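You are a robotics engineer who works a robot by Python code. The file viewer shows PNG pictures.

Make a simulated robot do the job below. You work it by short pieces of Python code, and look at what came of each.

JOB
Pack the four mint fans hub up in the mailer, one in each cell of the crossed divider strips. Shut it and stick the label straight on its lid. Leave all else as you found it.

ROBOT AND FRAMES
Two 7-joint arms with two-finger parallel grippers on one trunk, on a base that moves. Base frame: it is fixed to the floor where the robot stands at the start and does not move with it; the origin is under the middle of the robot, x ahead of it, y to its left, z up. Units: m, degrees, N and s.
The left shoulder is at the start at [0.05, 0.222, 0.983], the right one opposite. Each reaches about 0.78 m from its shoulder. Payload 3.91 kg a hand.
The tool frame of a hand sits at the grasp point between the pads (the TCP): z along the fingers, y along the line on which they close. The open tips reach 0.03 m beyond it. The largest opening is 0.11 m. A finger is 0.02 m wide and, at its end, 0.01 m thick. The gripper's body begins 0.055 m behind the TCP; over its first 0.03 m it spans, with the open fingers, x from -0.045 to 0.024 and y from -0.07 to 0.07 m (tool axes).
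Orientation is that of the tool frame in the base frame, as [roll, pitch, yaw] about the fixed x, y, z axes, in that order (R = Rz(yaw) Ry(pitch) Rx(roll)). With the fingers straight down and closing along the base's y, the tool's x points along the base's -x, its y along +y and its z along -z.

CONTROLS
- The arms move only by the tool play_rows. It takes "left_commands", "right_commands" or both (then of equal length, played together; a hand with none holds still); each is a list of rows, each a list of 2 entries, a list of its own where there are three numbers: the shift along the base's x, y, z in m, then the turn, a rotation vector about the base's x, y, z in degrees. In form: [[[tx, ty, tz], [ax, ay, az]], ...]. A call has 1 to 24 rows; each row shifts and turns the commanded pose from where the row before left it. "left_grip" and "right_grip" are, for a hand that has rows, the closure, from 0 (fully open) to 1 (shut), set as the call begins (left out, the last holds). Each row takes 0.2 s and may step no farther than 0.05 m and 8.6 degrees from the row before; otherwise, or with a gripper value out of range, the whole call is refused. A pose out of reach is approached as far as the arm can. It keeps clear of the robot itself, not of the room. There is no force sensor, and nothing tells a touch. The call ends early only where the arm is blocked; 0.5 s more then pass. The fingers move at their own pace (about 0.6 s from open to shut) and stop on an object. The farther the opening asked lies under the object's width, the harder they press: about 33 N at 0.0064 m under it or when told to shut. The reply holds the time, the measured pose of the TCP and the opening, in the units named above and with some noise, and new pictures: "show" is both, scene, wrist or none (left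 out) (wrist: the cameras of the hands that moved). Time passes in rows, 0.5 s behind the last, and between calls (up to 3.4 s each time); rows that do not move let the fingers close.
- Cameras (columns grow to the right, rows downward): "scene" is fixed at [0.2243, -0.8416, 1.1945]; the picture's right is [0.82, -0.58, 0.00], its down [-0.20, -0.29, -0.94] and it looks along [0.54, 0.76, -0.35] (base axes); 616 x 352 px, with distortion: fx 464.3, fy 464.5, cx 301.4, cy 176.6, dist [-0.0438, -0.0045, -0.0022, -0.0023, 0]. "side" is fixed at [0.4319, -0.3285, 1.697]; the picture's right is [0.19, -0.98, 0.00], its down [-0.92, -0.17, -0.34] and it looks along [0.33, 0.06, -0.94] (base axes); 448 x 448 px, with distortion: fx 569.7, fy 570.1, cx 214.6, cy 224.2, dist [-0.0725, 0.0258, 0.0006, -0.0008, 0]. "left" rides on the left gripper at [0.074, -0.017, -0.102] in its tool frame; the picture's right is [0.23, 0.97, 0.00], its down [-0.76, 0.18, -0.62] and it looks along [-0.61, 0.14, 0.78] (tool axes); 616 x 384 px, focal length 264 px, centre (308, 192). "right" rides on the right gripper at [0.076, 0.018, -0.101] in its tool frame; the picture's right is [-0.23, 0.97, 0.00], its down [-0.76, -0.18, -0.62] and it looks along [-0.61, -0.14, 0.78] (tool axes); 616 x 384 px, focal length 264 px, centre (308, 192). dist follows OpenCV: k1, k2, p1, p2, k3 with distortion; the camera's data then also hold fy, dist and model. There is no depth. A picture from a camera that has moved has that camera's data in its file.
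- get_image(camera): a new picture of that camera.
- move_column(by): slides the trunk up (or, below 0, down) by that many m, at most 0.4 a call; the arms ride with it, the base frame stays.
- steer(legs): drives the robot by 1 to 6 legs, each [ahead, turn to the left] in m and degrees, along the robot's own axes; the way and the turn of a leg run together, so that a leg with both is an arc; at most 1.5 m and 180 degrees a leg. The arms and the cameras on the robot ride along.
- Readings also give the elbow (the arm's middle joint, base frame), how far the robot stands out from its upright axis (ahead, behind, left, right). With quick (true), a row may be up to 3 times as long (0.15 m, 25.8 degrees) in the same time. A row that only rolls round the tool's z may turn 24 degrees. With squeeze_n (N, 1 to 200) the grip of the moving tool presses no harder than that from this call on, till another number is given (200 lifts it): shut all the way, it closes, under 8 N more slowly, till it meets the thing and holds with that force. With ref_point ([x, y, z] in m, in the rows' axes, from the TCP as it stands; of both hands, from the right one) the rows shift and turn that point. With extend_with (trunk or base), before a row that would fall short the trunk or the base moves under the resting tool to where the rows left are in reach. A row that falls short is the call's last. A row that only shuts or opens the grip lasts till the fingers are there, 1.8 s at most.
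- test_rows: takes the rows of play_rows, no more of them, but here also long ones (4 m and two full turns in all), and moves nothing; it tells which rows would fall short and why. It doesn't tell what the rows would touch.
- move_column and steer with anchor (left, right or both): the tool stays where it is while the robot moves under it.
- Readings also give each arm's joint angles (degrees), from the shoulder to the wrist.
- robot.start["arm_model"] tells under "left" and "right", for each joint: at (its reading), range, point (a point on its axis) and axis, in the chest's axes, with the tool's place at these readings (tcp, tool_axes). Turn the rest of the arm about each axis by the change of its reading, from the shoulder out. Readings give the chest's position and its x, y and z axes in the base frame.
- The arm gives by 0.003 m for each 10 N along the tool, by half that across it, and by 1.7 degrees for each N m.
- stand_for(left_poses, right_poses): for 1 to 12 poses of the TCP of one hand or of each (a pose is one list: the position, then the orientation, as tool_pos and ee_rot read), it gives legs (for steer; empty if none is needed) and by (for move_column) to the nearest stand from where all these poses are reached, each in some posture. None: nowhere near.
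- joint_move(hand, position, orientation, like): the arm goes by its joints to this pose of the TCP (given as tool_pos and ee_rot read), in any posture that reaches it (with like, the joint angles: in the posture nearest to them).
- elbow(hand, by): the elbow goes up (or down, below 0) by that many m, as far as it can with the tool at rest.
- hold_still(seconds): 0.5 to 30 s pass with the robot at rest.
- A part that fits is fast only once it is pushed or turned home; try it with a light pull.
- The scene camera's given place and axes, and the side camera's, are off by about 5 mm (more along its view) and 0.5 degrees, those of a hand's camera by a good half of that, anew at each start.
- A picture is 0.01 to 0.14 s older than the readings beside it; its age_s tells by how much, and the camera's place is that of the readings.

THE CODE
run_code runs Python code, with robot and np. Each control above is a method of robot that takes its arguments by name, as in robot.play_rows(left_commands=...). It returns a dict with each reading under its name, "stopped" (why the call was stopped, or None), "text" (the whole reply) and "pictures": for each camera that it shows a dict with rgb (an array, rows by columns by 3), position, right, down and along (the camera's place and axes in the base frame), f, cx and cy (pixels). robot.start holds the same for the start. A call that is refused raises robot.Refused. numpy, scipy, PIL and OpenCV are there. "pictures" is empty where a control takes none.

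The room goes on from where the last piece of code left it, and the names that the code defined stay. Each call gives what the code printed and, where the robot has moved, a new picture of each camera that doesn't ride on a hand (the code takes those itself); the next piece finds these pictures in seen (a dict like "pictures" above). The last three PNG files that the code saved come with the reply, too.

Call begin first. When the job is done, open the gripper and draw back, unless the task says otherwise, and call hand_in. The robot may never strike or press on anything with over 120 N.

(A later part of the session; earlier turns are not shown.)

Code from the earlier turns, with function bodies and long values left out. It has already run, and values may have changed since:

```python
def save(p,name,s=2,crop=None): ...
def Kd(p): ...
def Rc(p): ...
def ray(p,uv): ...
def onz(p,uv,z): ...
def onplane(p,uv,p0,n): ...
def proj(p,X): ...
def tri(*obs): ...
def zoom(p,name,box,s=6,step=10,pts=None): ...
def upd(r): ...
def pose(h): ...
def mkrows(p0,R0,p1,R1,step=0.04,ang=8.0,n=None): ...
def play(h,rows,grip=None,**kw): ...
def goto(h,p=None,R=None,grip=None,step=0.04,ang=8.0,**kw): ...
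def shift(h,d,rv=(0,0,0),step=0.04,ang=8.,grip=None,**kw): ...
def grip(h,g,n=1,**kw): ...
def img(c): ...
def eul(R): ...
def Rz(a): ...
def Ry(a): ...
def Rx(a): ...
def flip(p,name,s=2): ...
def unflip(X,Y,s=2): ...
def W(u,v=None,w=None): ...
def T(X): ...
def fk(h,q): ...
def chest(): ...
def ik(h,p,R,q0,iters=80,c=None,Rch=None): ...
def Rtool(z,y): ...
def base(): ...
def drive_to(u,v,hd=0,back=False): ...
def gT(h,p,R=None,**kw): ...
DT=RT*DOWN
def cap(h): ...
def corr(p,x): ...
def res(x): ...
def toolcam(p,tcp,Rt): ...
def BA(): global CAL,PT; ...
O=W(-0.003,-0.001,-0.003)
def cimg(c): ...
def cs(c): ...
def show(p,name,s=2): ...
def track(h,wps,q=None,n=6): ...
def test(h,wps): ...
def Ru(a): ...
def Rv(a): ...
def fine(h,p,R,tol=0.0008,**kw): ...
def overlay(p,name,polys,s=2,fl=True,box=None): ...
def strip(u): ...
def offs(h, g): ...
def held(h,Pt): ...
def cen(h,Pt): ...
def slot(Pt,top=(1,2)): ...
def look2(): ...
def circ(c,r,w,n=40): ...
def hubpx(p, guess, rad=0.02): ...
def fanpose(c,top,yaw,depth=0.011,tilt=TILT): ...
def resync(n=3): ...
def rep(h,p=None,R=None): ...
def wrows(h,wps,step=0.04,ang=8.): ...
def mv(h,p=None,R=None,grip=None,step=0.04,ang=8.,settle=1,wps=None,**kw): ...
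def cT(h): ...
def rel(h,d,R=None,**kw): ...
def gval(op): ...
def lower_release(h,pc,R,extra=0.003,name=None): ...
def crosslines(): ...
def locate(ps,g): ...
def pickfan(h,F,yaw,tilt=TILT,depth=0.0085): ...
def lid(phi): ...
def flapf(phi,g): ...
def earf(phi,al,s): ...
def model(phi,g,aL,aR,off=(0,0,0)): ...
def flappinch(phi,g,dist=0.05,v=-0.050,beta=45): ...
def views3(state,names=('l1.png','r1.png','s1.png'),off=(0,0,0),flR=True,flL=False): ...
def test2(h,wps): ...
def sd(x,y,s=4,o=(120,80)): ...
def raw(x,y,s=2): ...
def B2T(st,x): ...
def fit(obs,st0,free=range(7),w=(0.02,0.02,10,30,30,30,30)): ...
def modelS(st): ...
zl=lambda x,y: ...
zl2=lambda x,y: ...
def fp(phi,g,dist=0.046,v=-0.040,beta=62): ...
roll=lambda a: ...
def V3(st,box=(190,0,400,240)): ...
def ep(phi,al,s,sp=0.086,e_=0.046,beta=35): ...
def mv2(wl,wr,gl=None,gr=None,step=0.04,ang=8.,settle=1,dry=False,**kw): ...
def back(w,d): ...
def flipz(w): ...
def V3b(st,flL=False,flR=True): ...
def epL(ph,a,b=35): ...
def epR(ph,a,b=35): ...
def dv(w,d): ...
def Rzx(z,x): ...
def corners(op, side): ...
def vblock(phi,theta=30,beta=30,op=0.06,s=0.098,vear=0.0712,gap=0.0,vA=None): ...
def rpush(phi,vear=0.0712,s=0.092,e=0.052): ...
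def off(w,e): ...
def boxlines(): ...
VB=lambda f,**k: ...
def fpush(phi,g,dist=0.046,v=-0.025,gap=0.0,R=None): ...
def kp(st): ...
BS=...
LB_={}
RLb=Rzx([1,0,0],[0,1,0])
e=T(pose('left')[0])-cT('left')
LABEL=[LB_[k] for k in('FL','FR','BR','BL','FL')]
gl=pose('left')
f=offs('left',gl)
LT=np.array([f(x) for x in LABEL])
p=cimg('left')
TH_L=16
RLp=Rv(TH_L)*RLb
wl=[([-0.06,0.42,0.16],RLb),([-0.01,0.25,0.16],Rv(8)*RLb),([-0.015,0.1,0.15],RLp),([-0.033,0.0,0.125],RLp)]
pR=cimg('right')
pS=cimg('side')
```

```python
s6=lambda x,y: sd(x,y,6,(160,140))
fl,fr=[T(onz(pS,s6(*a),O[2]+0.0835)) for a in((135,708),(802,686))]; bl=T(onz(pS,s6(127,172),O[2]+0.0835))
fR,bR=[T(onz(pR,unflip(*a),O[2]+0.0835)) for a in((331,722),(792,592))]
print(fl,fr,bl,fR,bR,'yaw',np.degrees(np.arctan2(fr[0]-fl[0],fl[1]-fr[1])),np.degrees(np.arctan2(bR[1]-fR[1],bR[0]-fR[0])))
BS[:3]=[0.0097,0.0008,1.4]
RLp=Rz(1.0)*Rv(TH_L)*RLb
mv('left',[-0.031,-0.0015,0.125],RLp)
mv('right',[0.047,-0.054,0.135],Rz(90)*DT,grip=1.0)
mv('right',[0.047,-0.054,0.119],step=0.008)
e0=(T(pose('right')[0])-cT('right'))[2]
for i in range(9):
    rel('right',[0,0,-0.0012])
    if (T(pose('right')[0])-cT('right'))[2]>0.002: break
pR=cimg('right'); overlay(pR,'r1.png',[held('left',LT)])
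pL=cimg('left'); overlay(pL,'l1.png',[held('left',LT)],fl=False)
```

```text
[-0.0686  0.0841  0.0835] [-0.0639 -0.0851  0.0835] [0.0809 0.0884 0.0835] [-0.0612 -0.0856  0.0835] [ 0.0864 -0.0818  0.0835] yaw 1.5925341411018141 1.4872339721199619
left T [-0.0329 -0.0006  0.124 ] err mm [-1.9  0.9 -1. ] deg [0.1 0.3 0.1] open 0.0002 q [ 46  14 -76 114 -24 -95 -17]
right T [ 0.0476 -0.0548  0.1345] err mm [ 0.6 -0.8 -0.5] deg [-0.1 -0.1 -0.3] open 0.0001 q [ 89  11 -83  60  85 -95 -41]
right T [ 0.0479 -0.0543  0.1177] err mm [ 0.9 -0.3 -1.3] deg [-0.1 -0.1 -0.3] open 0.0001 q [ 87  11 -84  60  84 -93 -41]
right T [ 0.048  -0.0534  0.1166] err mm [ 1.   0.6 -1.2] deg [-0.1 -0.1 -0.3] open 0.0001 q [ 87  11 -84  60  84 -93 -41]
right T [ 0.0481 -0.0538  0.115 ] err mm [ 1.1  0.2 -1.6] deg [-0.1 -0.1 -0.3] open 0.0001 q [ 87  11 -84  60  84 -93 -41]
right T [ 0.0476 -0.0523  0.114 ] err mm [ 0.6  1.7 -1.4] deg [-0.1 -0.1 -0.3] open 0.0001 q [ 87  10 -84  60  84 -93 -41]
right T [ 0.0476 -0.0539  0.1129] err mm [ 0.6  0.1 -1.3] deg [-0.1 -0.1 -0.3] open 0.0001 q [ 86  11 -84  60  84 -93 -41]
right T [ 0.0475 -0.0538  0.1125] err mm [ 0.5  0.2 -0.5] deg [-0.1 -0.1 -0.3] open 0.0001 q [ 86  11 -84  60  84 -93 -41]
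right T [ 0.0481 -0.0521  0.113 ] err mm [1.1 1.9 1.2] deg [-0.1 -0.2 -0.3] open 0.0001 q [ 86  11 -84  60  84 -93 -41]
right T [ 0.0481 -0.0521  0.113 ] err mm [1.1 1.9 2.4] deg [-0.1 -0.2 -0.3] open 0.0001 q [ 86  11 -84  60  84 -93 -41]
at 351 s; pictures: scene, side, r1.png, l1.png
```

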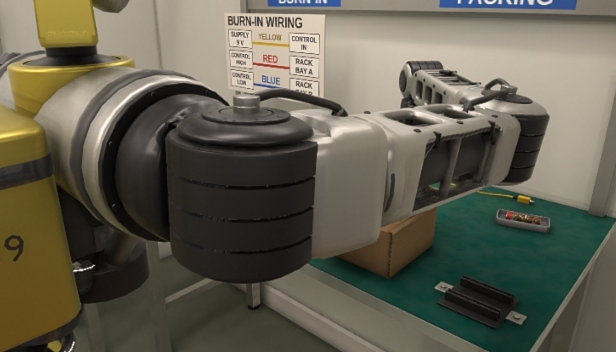

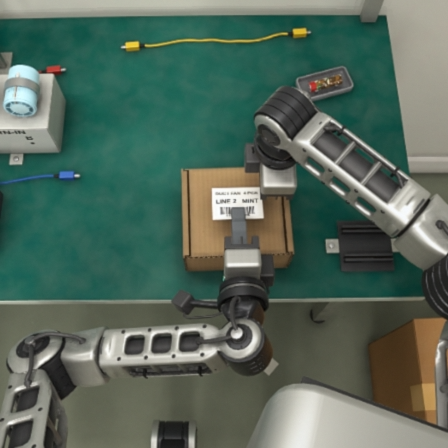

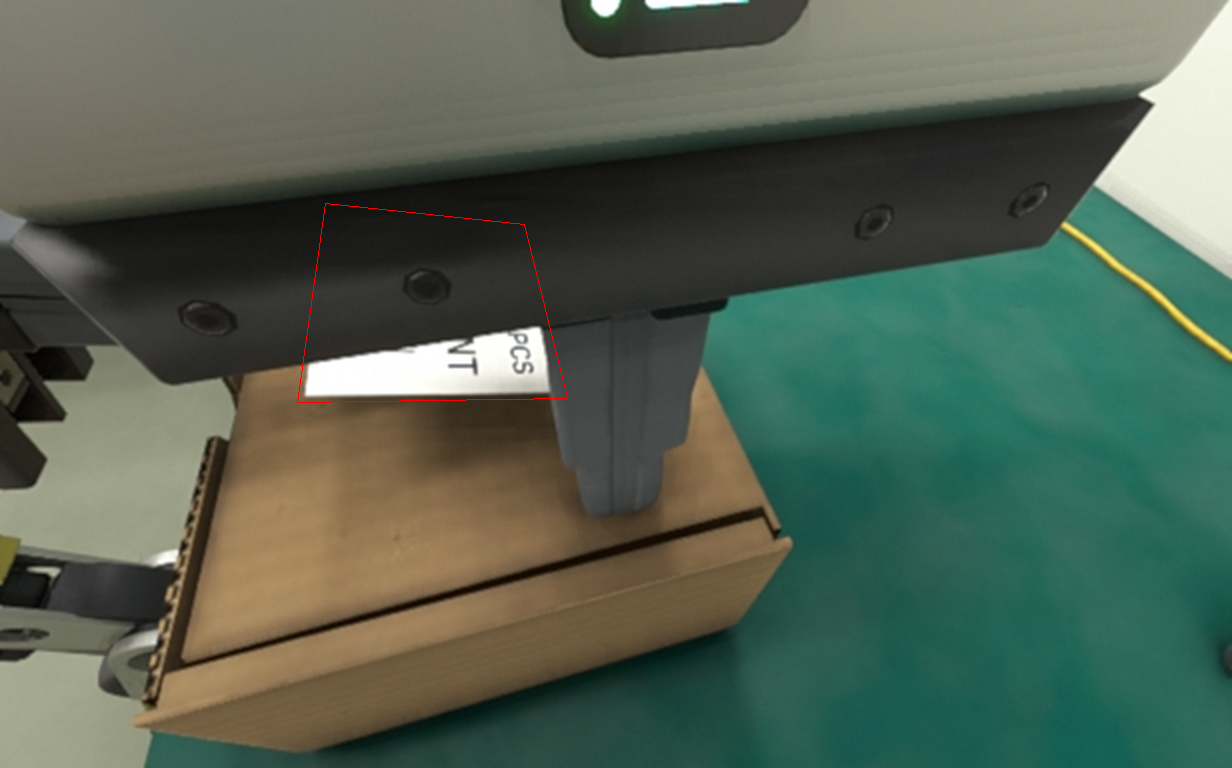

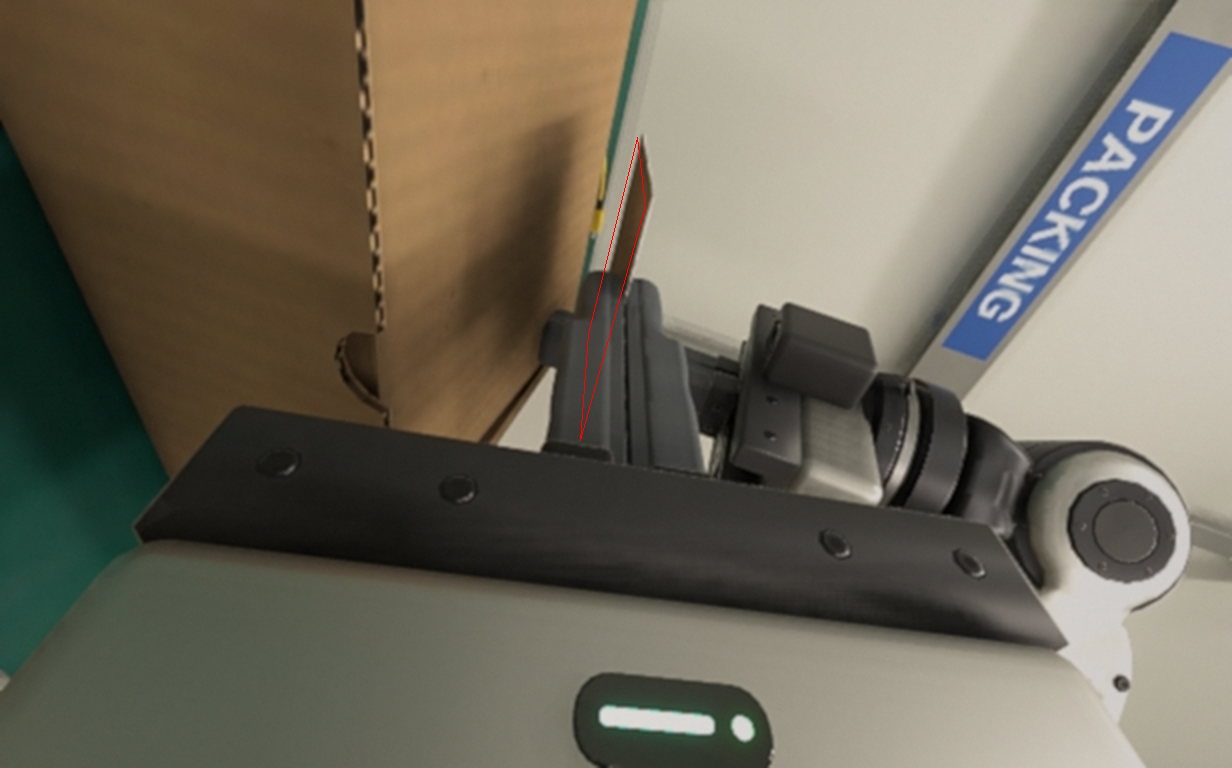

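```python
print(cT('right'),cT('left'))
rel('right',[0,0,0.03])
print(pose('right'),pose('left'))
print(LT, held('left',LT))
```

```text
[ 0.047  -0.054   0.1106] [-0.031  -0.0015  0.125 ]
right T [ 0.0481 -0.0535  0.1399] err mm [ 1.1  0.5 -0.7] deg [-0.1 -0.1 -0.3] open 0.0001 q [ 91  10 -85  60  88 -95 -41]
(array([ 0.8051, -0.3481,  0.9179]), Rotation.from_matrix(array([[ 0.184 , -0.9829,  0.002 ],
                            [-0.9829, -0.184 , -0.0014],
                            [ 0.0017, -0.0017, -1.    ]]))) (array([ 0.7155, -0.3115,  0.9023]), Rotation.from_matrix(array([[-0.2062,  0.275 ,  0.9391],
                            [ 0.9785,  0.0562,  0.1984],
                            [ 0.0017,  0.9598, -0.2807]])))
[[ 0.0372 -0.0004  0.0137]
 [-0.0378 -0.0013  0.0137]
 [-0.0381 -0.0014  0.0736]
 [ 0.037  -0.0004  0.0733]
 [ 0.0372 -0.0004  0.0137]] [[-0.0206  0.0368  0.1201]
 [-0.0195 -0.0382  0.1192]
 [ 0.038  -0.0375  0.1023]
 [ 0.0367  0.0376  0.1034]
 [-0.0206  0.0368  0.1201]]
at 352 s; pictures: scene, side
```

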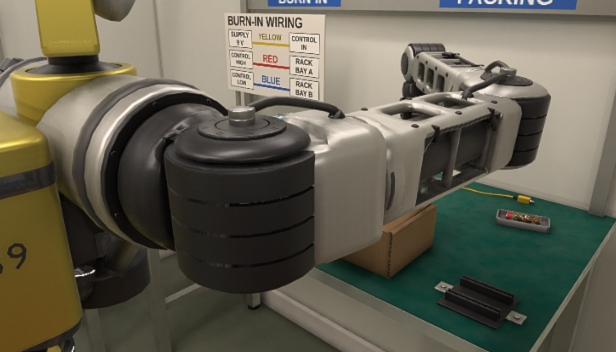

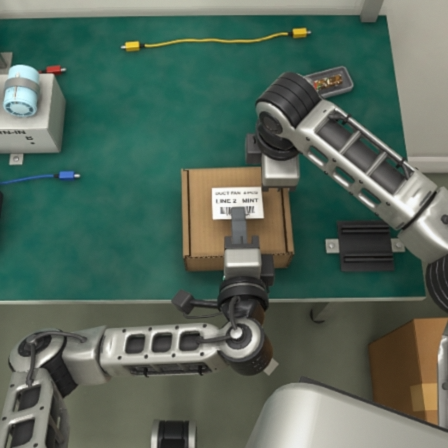

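```python
p=cimg('side')
lab=held('left',LT)
try:
    bl=boxlines()
    print(bl)
except Exception as e: print(e); bl=[]
overlay(p,'a.png',[lab]+list(bl),s=6,fl=False,box=(160,140,320,300))
overlay(p,'b.png',[],s=6,fl=False,box=(160,140,320,300))
pl=cimg('left'); pr=cimg('right')
overlay(pr,'c.png',[lab],s=2,fl=True)
```

```text
[[(-0.0745, -0.085, 0.0835), (-0.0745, 0.085, 0.0835), (0.0745, 0.085, 0.0835), (0.0745, -0.085, 0.0835), (-0.0745, -0.085, 0.0835)]]
at 352 s; pictures: a.png, b.png, c.png
```

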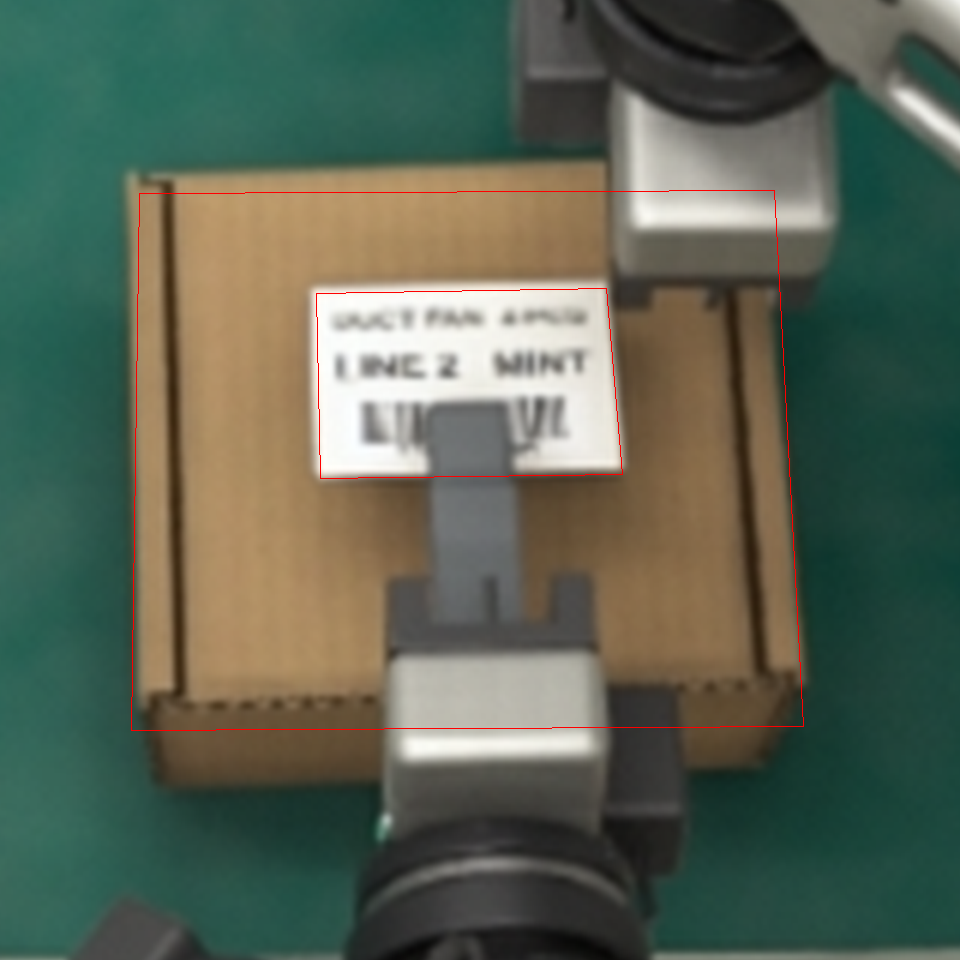

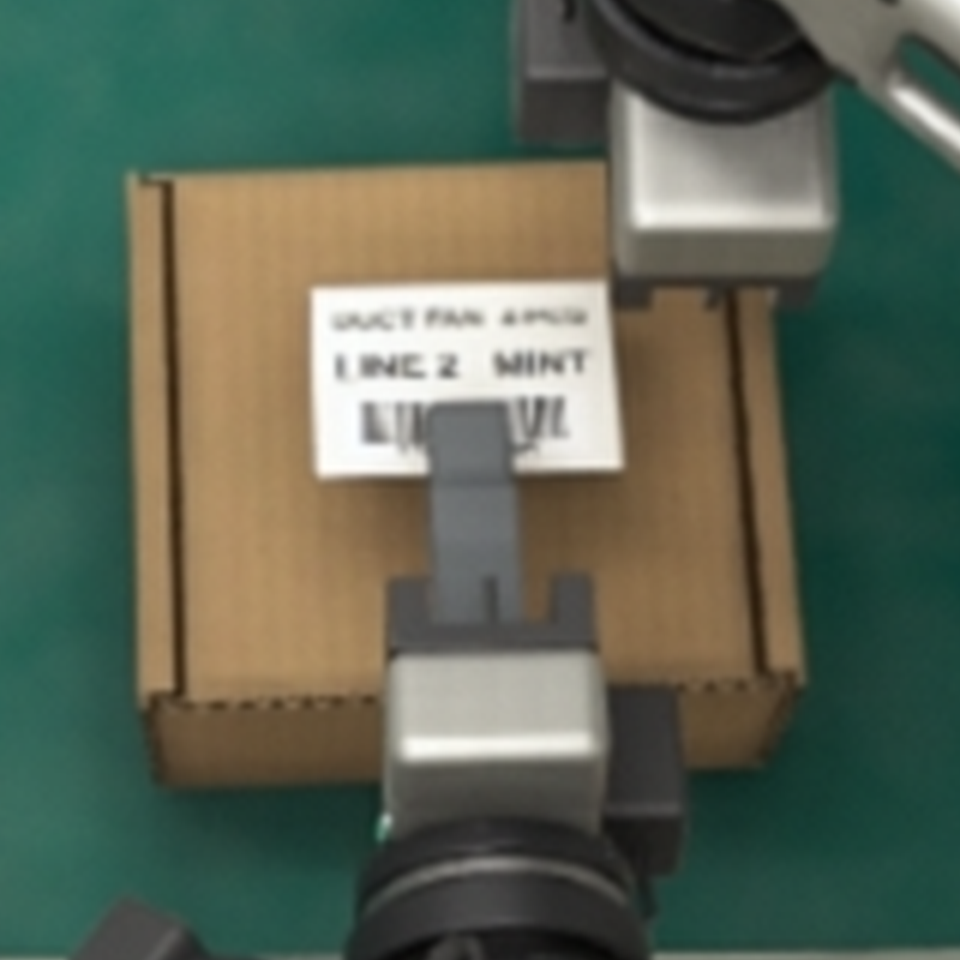

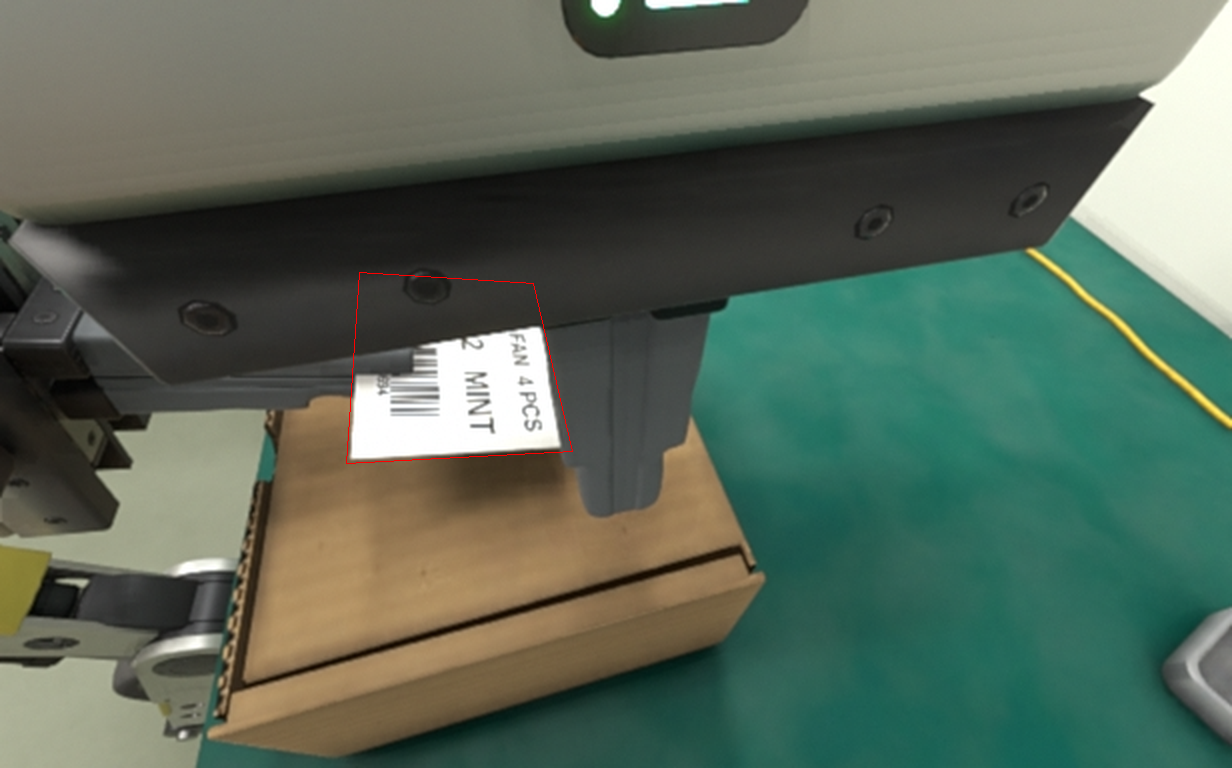

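```python
rel('left',[0.0015,0.0003,-0.017],step=0.006,settle=2)
lab=held('left',LT); print(lab)
pl=cimg('left'); pr=cimg('right')
overlay(pr,'c.png',[],s=3,fl=True,box=(60,120,400,360))
overlay(pl,'b.png',[],s=2,fl=True)
```

```text
left T [-0.0312  0.0016  0.1078] err mm [-1.7  2.8 -0.2] deg [0.1 0.3 0.1] open 0.0002 q [ 45  14 -76 113 -25 -94 -15]
[[-0.0189  0.0391  0.1036]
 [-0.0177 -0.036   0.1027]
 [ 0.0398 -0.0352  0.0858]
 [ 0.0383  0.04    0.0869]
 [-0.0189  0.0391  0.1036]]
at 353 s; pictures: scene, side, c.png, b.png
```

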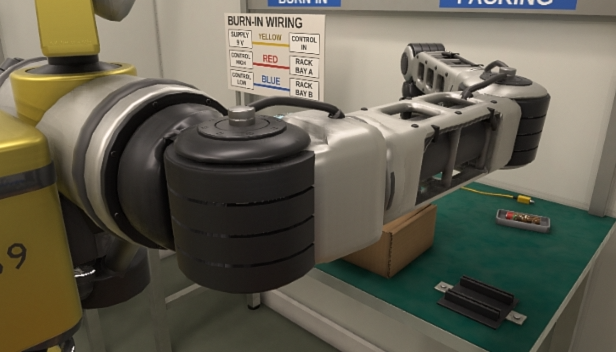

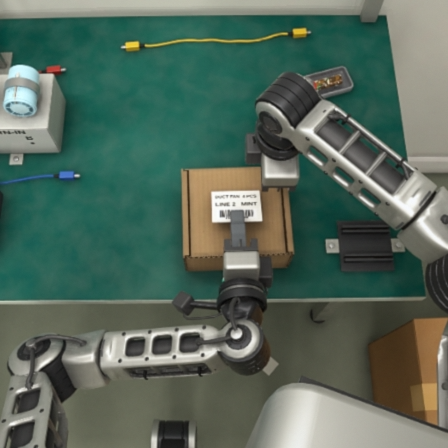

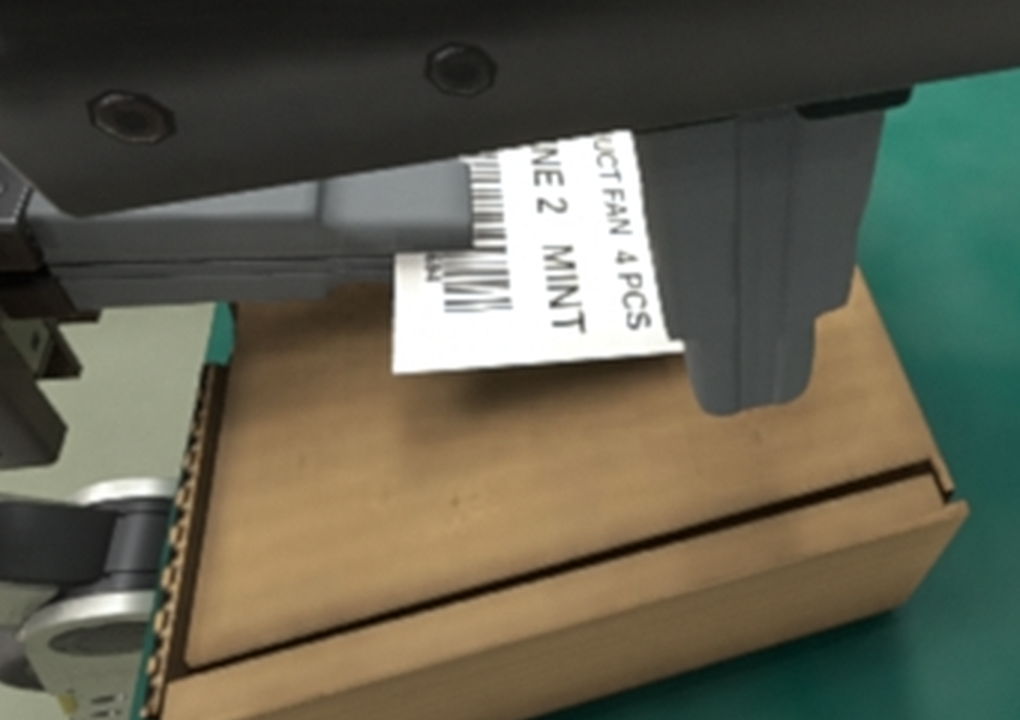

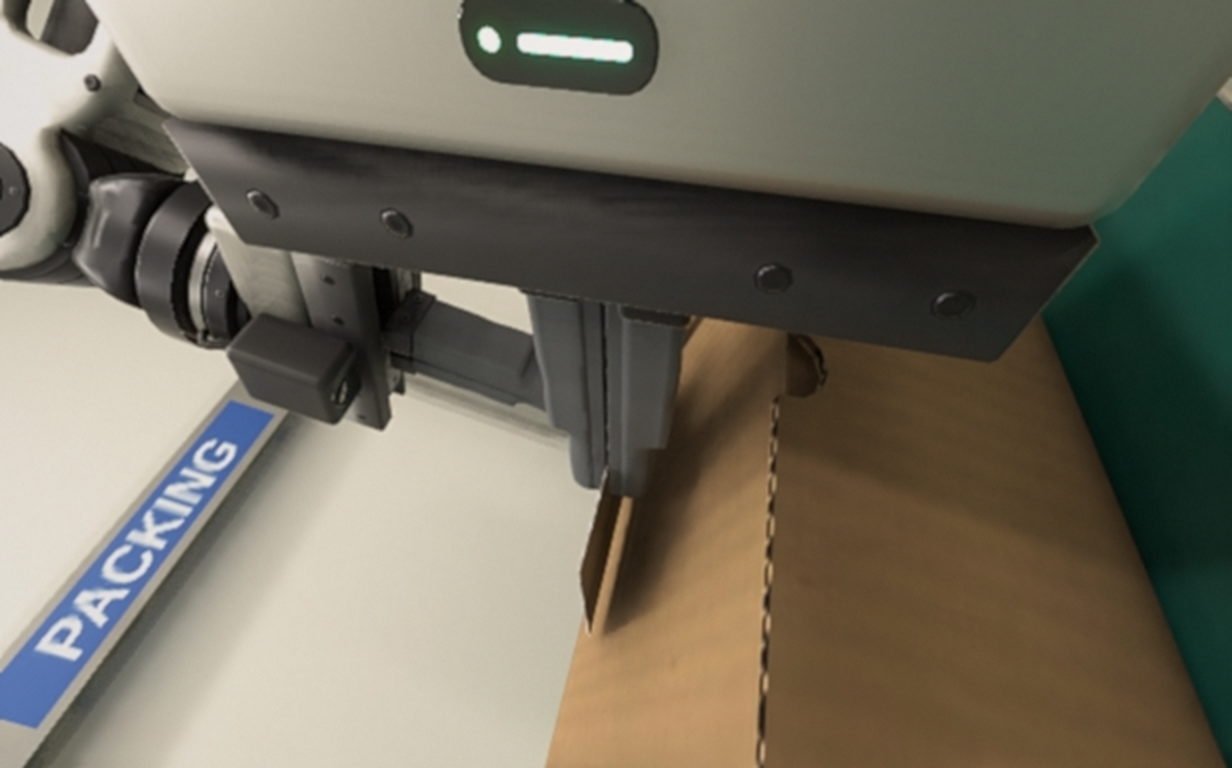

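```python
rel('left',[0.0,0.0,-0.003],step=0.003,settle=2)
lab=held('left',LT); print(lab)
mv('right',[0.0425,0.001,0.138],step=0.02,settle=1)
mv('right',[0.0425,0.001,0.122],step=0.008,settle=2)
pl=cimg('left'); pr=cimg('right')
overlay(pr,'c.png',[],s=4,fl=True,box=(150,120,400,320))
overlay(pl,'b.png',[],s=4,fl=True,box=(200,120,450,350))
```

```text
left T [-0.0313 -0.0005  0.1057] err mm [-1.8  0.7  0.7] deg [0.1 0.3 0. ] open 0.0002 q [ 45  14 -76 113 -26 -93 -15]
[[-0.0189  0.0369  0.1015]
 [-0.0179 -0.0381  0.1006]
 [ 0.0396 -0.0374  0.0837]
 [ 0.0383  0.0377  0.0848]
 [-0.0189  0.0369  0.1015]]
right T [0.0434 0.0014 0.139 ] err mm [0.9 0.4 1. ] deg [-0.  -0.2 -0.2] open 0.0001 q [ 91   1 -85  52  87 -95 -39]
right T [0.0425 0.0007 0.1217] err mm [-0.  -0.3 -0.3] deg [-0.  -0.2 -0.2] open 0.0001 q [ 89   1 -85  53  86 -93 -39]
at 356 s; pictures: scene, side, c.png, b.png
```

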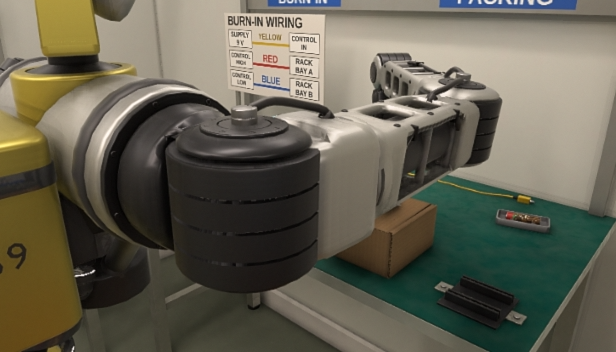

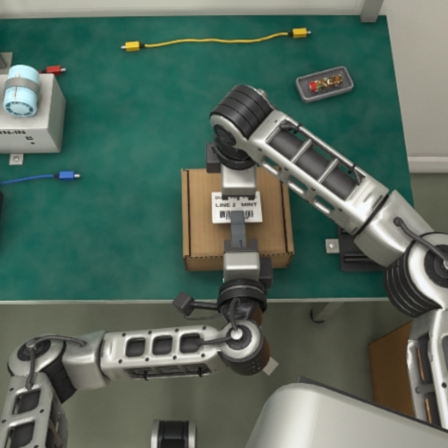

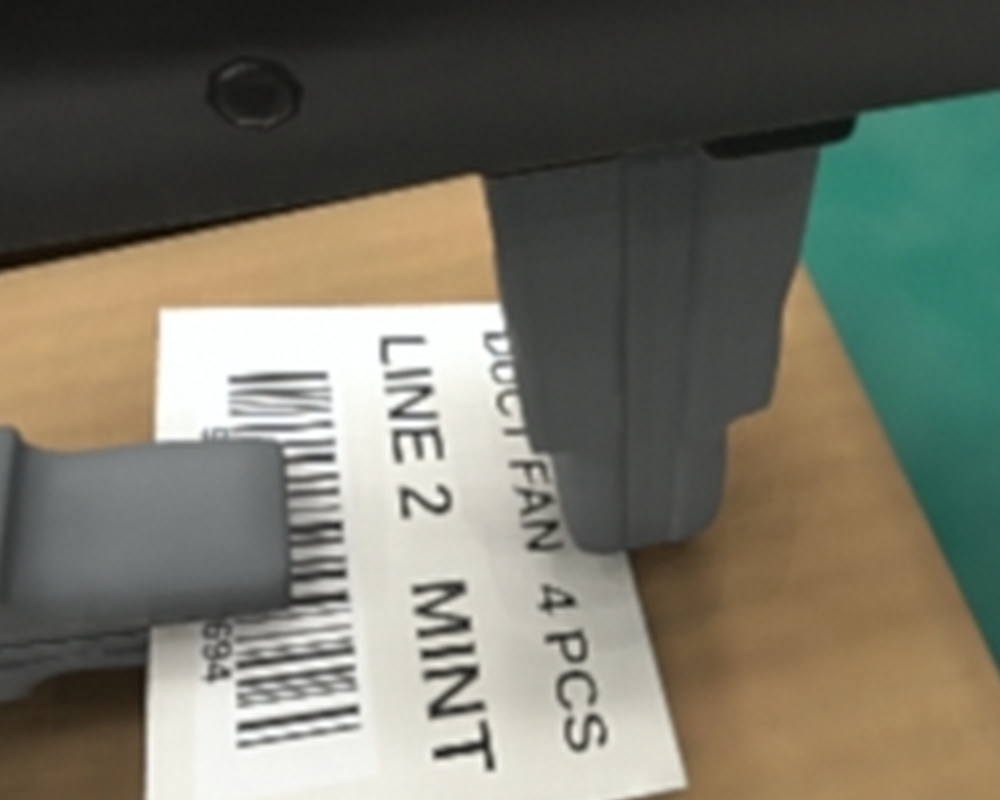

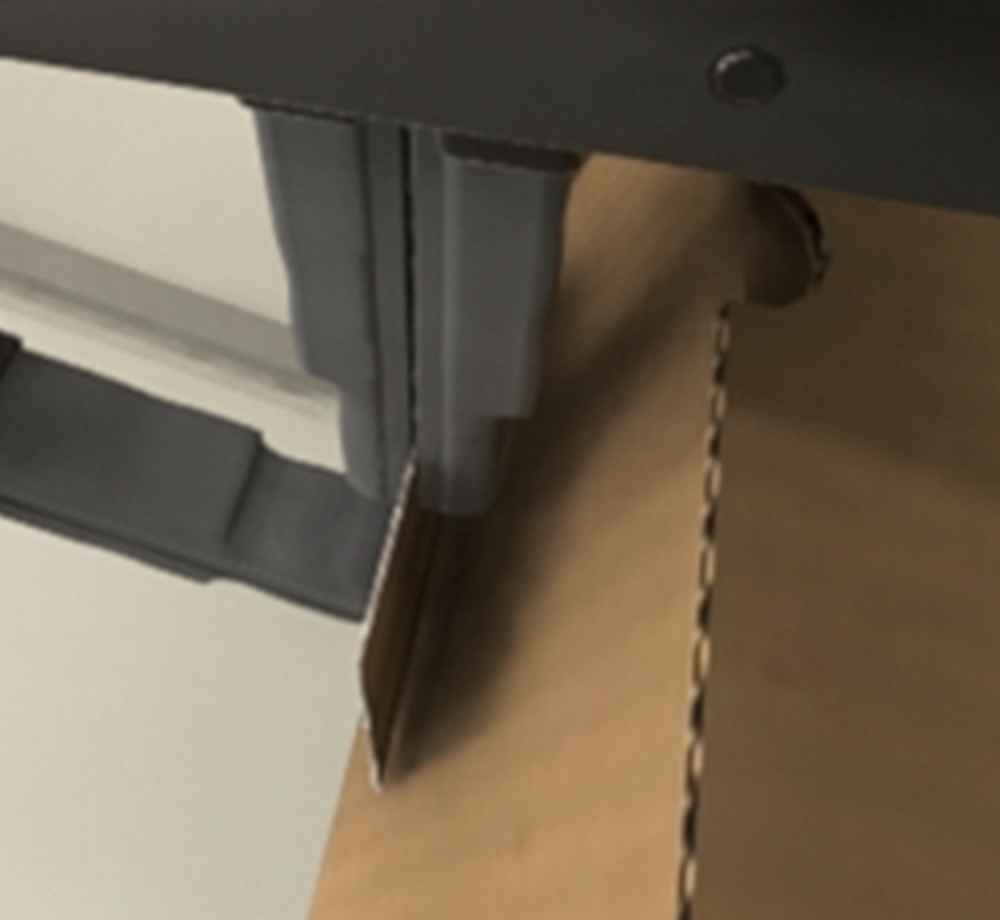

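```python
rel('left',[0.0,0.0,-0.001],step=0.003,settle=1)
mv('right',[0.0420,0.001,0.1160],step=0.004,settle=2)
mv('right',[0.0420,0.001,0.1140],step=0.002,settle=2)
mv('right',[0.0420,0.001,0.1125],step=0.002,settle=2)
pl=cimg('left'); pr=cimg('right')
overlay(pr,'c.png',[],s=4,fl=True,box=(150,120,400,350))
overlay(pl,'b.png',[],s=4,fl=True,box=(200,120,450,350))
print(held('left',LT))
```

```text
left T [-0.0306 -0.0002  0.1035] err mm [-1.1  1.  -0.5] deg [0.1 0.3 0. ] open 0.0002 q [ 44  14 -76 113 -26 -93 -15]
right T [0.0435 0.0014 0.1159] err mm [ 1.5  0.4 -0.1] deg [-0.  -0.2 -0.2] open 0.0001 q [ 88   1 -85  53  86 -93 -39]
right T [0.0429 0.0019 0.1149] err mm [0.9 0.9 0.9] deg [-0.  -0.2 -0.2] open 0.0001 q [ 88   1 -85  53  86 -93 -39]
right T [0.0428 0.0019 0.1147] err mm [0.8 0.9 2.2] deg [-0.  -0.2 -0.2] open 0.0001 q [ 88   1 -85  53  86 -93 -39]
[[-0.0183  0.0375  0.0989]
 [-0.0171 -0.0375  0.0981]
 [ 0.0404 -0.0368  0.0812]
 [ 0.039   0.0384  0.0822]
 [-0.0183  0.0375  0.0989]]
at 359 s; pictures: scene, side, c.png, b.png
```

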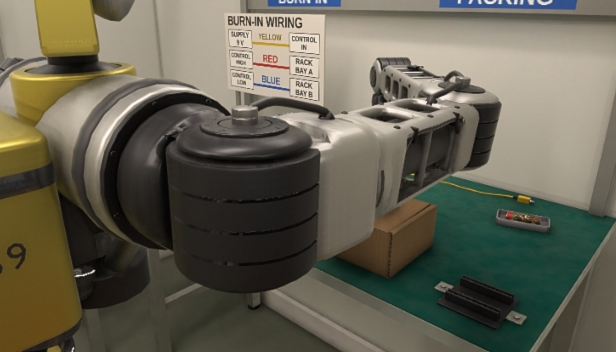

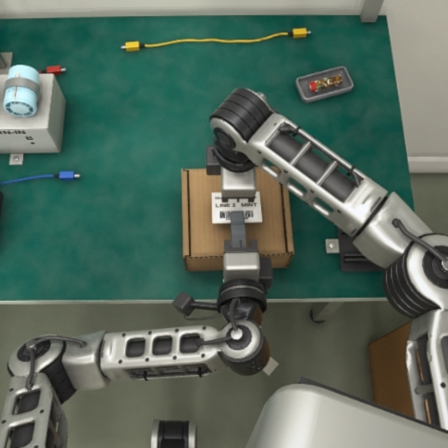

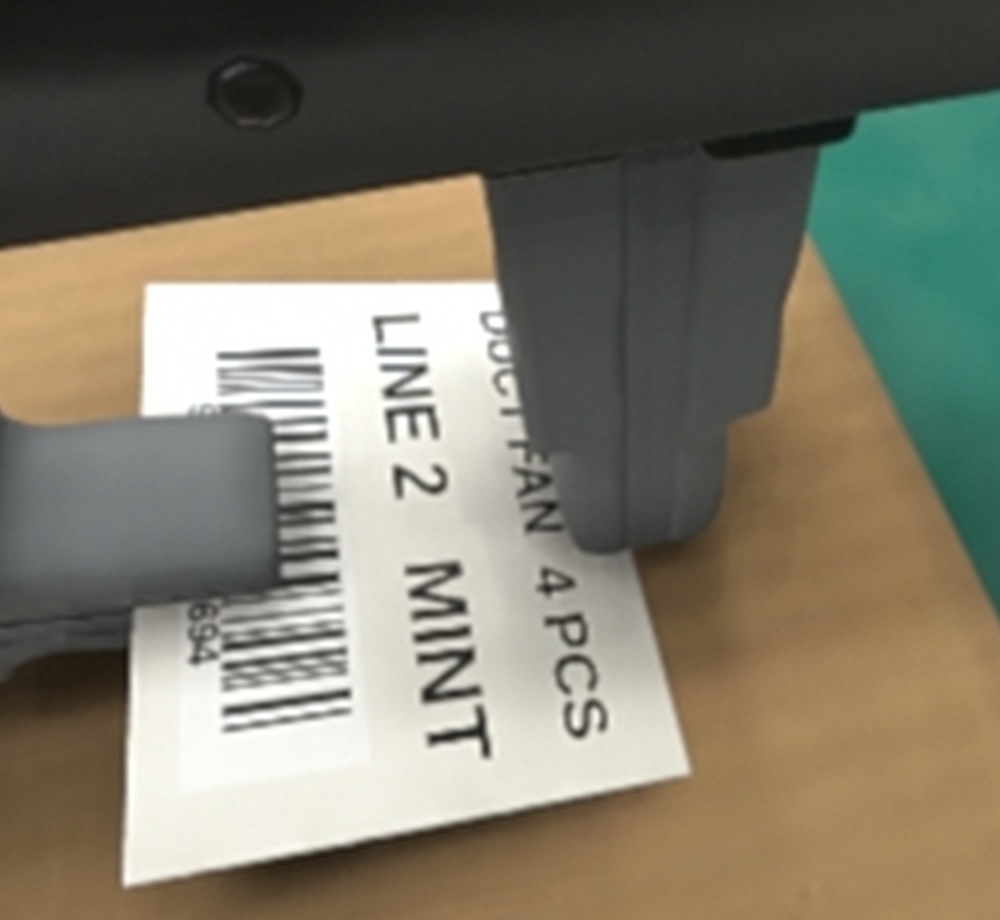

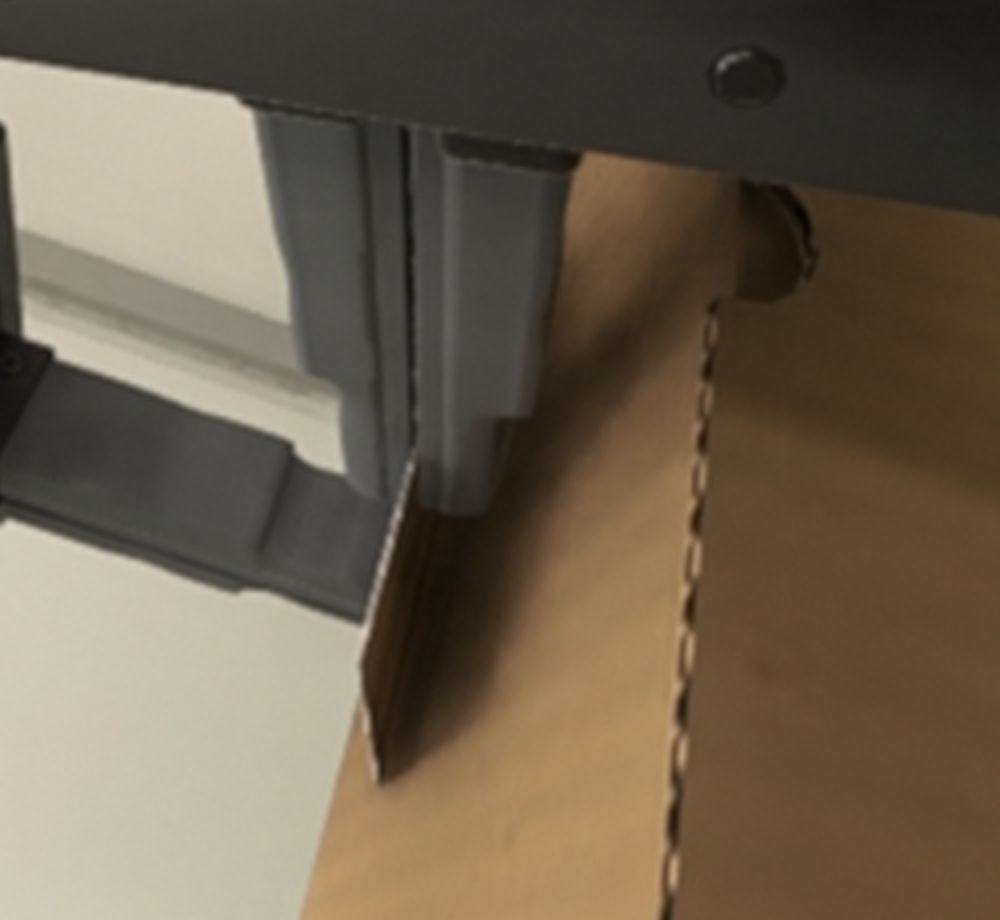

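```python
grip('left',gval(0.0042),3)
pl=cimg('left'); overlay(pl,'a.png',[],s=4,fl=True,box=(200,120,450,350))
rel('left',[-0.010,0,0.0012],step=0.003,settle=1)
pr=cimg('right');overlay(pr,'b.png',[],s=4,fl=True,box=(150,120,400,350))
rel('left',[-0.016,0,0.001],step=0.004,settle=2)
pr=cimg('right');overlay(pr,'c.png',[],s=4,fl=True,box=(150,120,400,350))
```

```text
left open 0.0041 [0.7174, -0.3105, 0.8813]
left T [-0.0409 -0.0002  0.104 ] err mm [-1.4  1.  -1.2] deg [-0.   0.3  0.1] open 0.0041 q [ 44  14 -77 114 -26 -95 -15]
left T [-0.0584 -0.0004  0.1063] err mm [-2.9  0.8  0.1] deg [0.1 0.3 0.1] open 0.004 q [ 43  14 -78 117 -28 -97 -16]
at 363 s; pictures: scene, side, a.png, b.png, c.png
```

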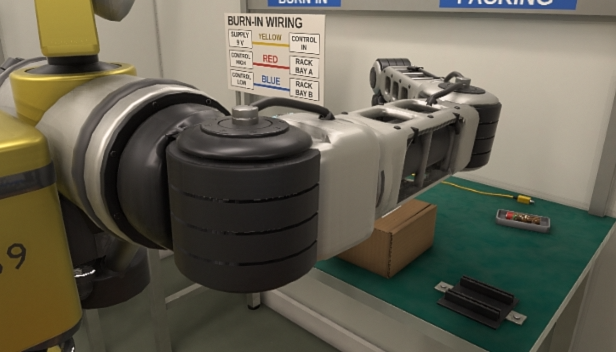

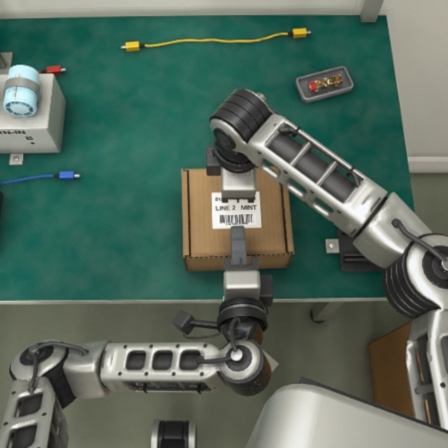

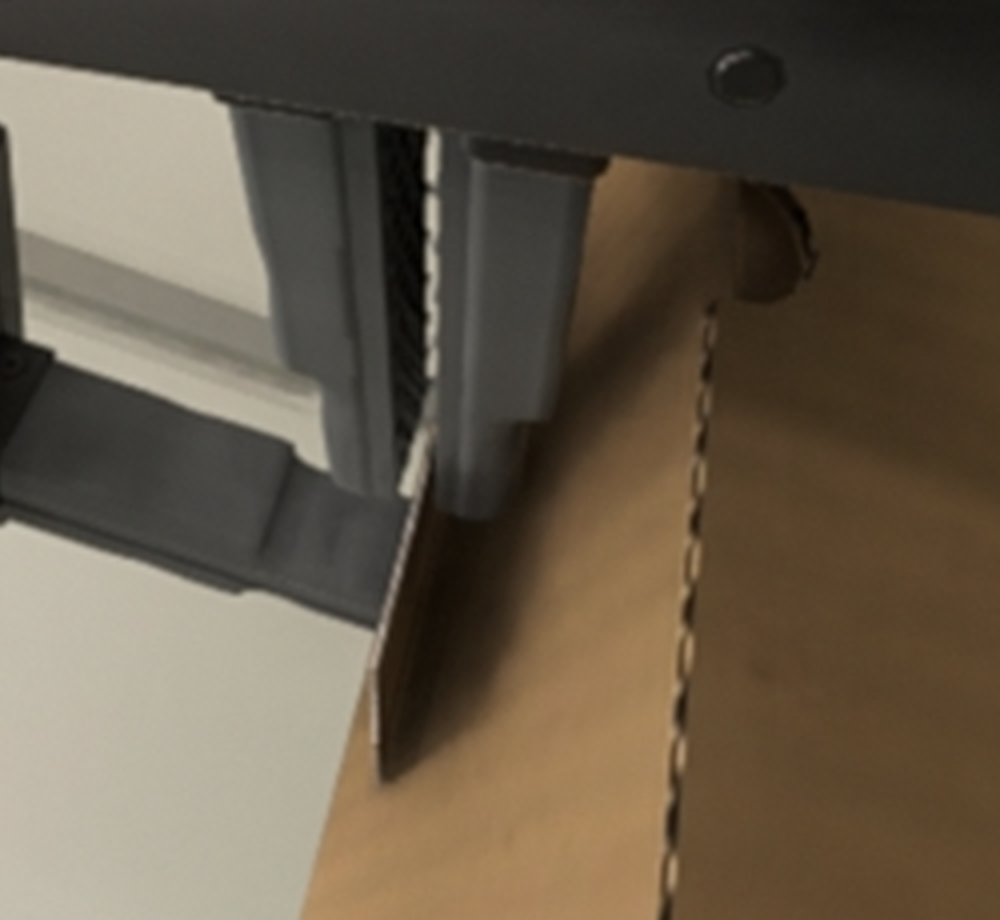

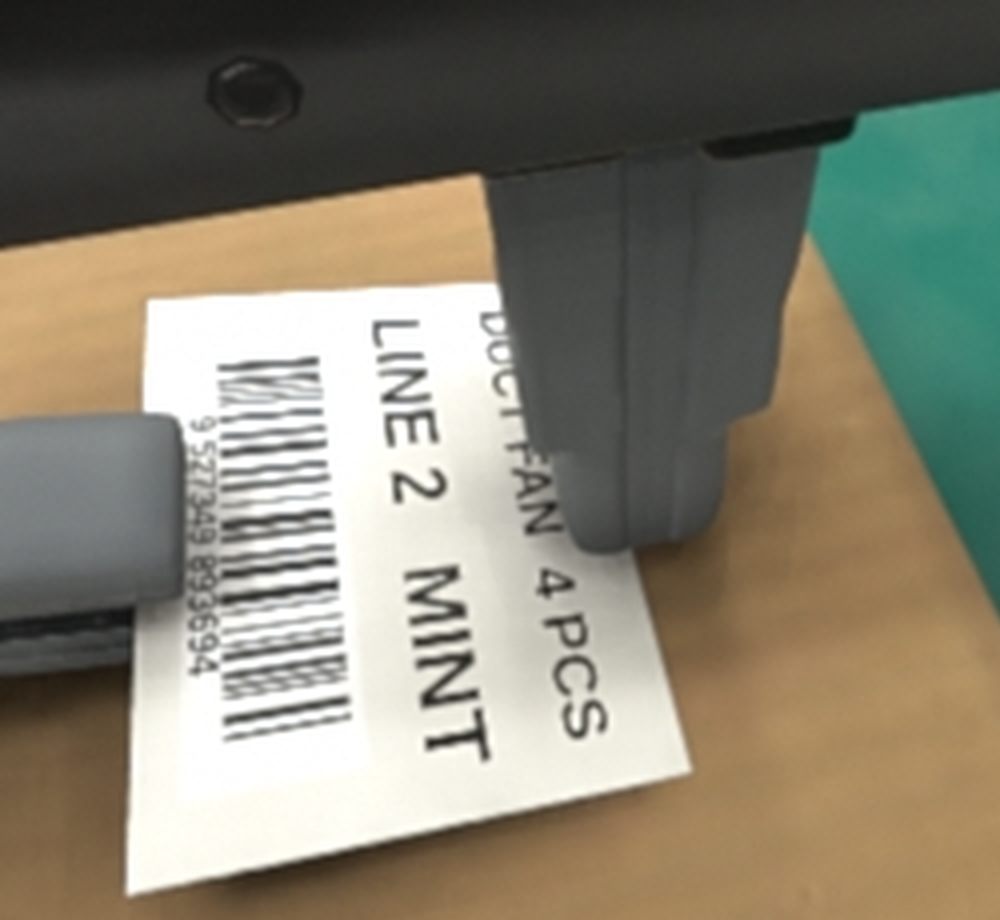

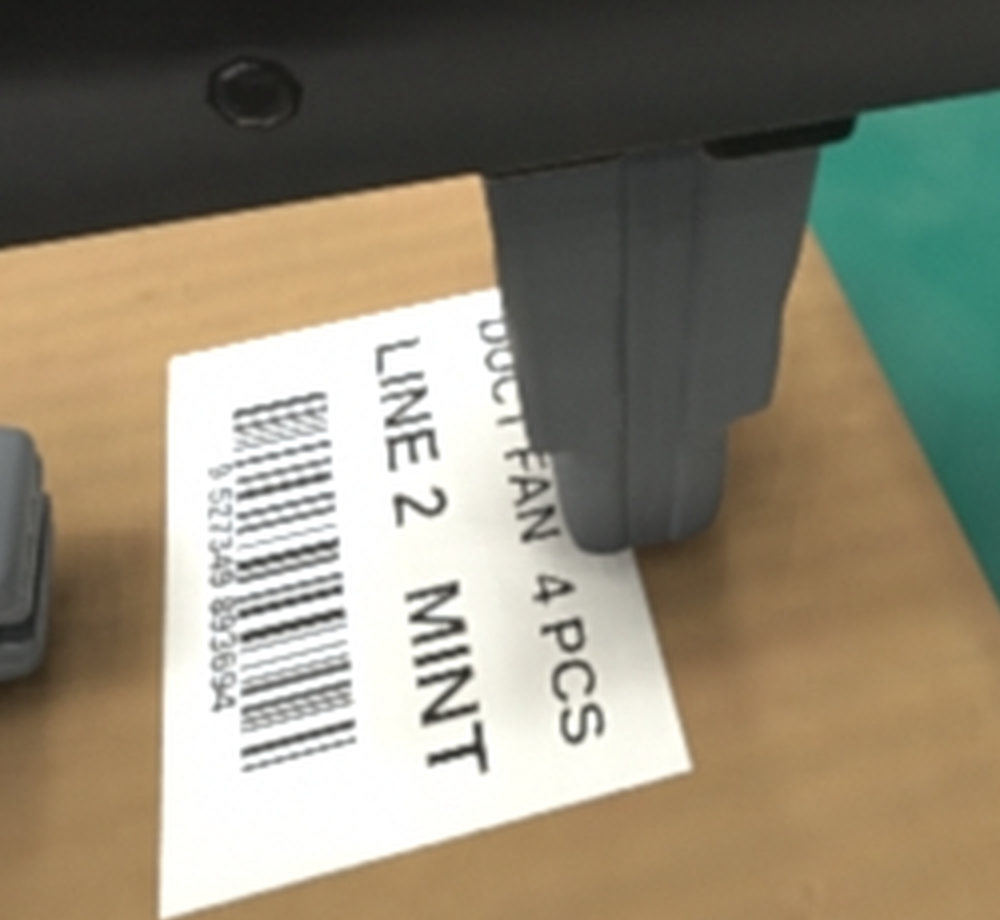

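```python
rel('left',[-0.05,0.02,0.015],step=0.02,settle=1)
mv('right',[0.0420,0.001,0.1110],step=0.002,settle=2)
mv('right',[0.0420,0.001,0.124],step=0.006,settle=1)
mv('right',[0.010,0.000,0.122],step=0.02,settle=1)
for w in (0.114,0.1115,0.1095):
    mv('right',[0.010,0.000,w],step=0.004,settle=2)
pr=cimg('right');overlay(pr,'c.png',[],s=2,fl=True)
pl=cimg('left');overlay(pl,'b.png',[],s=2,fl=True)
```

```text
left T [-0.107   0.0215  0.1213] err mm [-1.5  2.7  0.1] deg [-0.   0.3  0. ] open 0.004 q [  40   16  -81  128  -32 -106  -19]
right T [0.0416 0.0015 0.1127] err mm [-0.4  0.5  1.7] deg [-0.  -0.3 -0.2] open 0.0001 q [ 88   1 -85  53  86 -92 -39]
right T [0.0421 0.0021 0.1241] err mm [0.1 1.1 0.1] deg [-0.  -0.2 -0.2] open 0.0001 q [ 89   1 -85  53  86 -94 -39]
right T [0.0118 0.0002 0.1204] err mm [ 1.8  0.2 -1.6] deg [-0.  -0.3 -0.2] open 0.0001 q [ 89   7 -86  66  88 -93 -31]
right T [0.0102 0.0004 0.1138] err mm [ 0.2  0.4 -0.2] deg [-0.  -0.2 -0.2] open 0.0001 q [ 89   6 -87  66  87 -92 -31]
right T [0.0105 0.0003 0.1133] err mm [0.5 0.3 1.8] deg [-0.  -0.3 -0.2] open 0.0001 q [ 88   7 -87  66  87 -92 -31]
right T [0.0104 0.0003 0.1132] err mm [0.4 0.3 3.7] deg [-0.  -0.3 -0.2] open 0.0001 q [ 88   7 -87  66  87 -92 -31]
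at 369 s; pictures: scene, side, c.png, b.png
```

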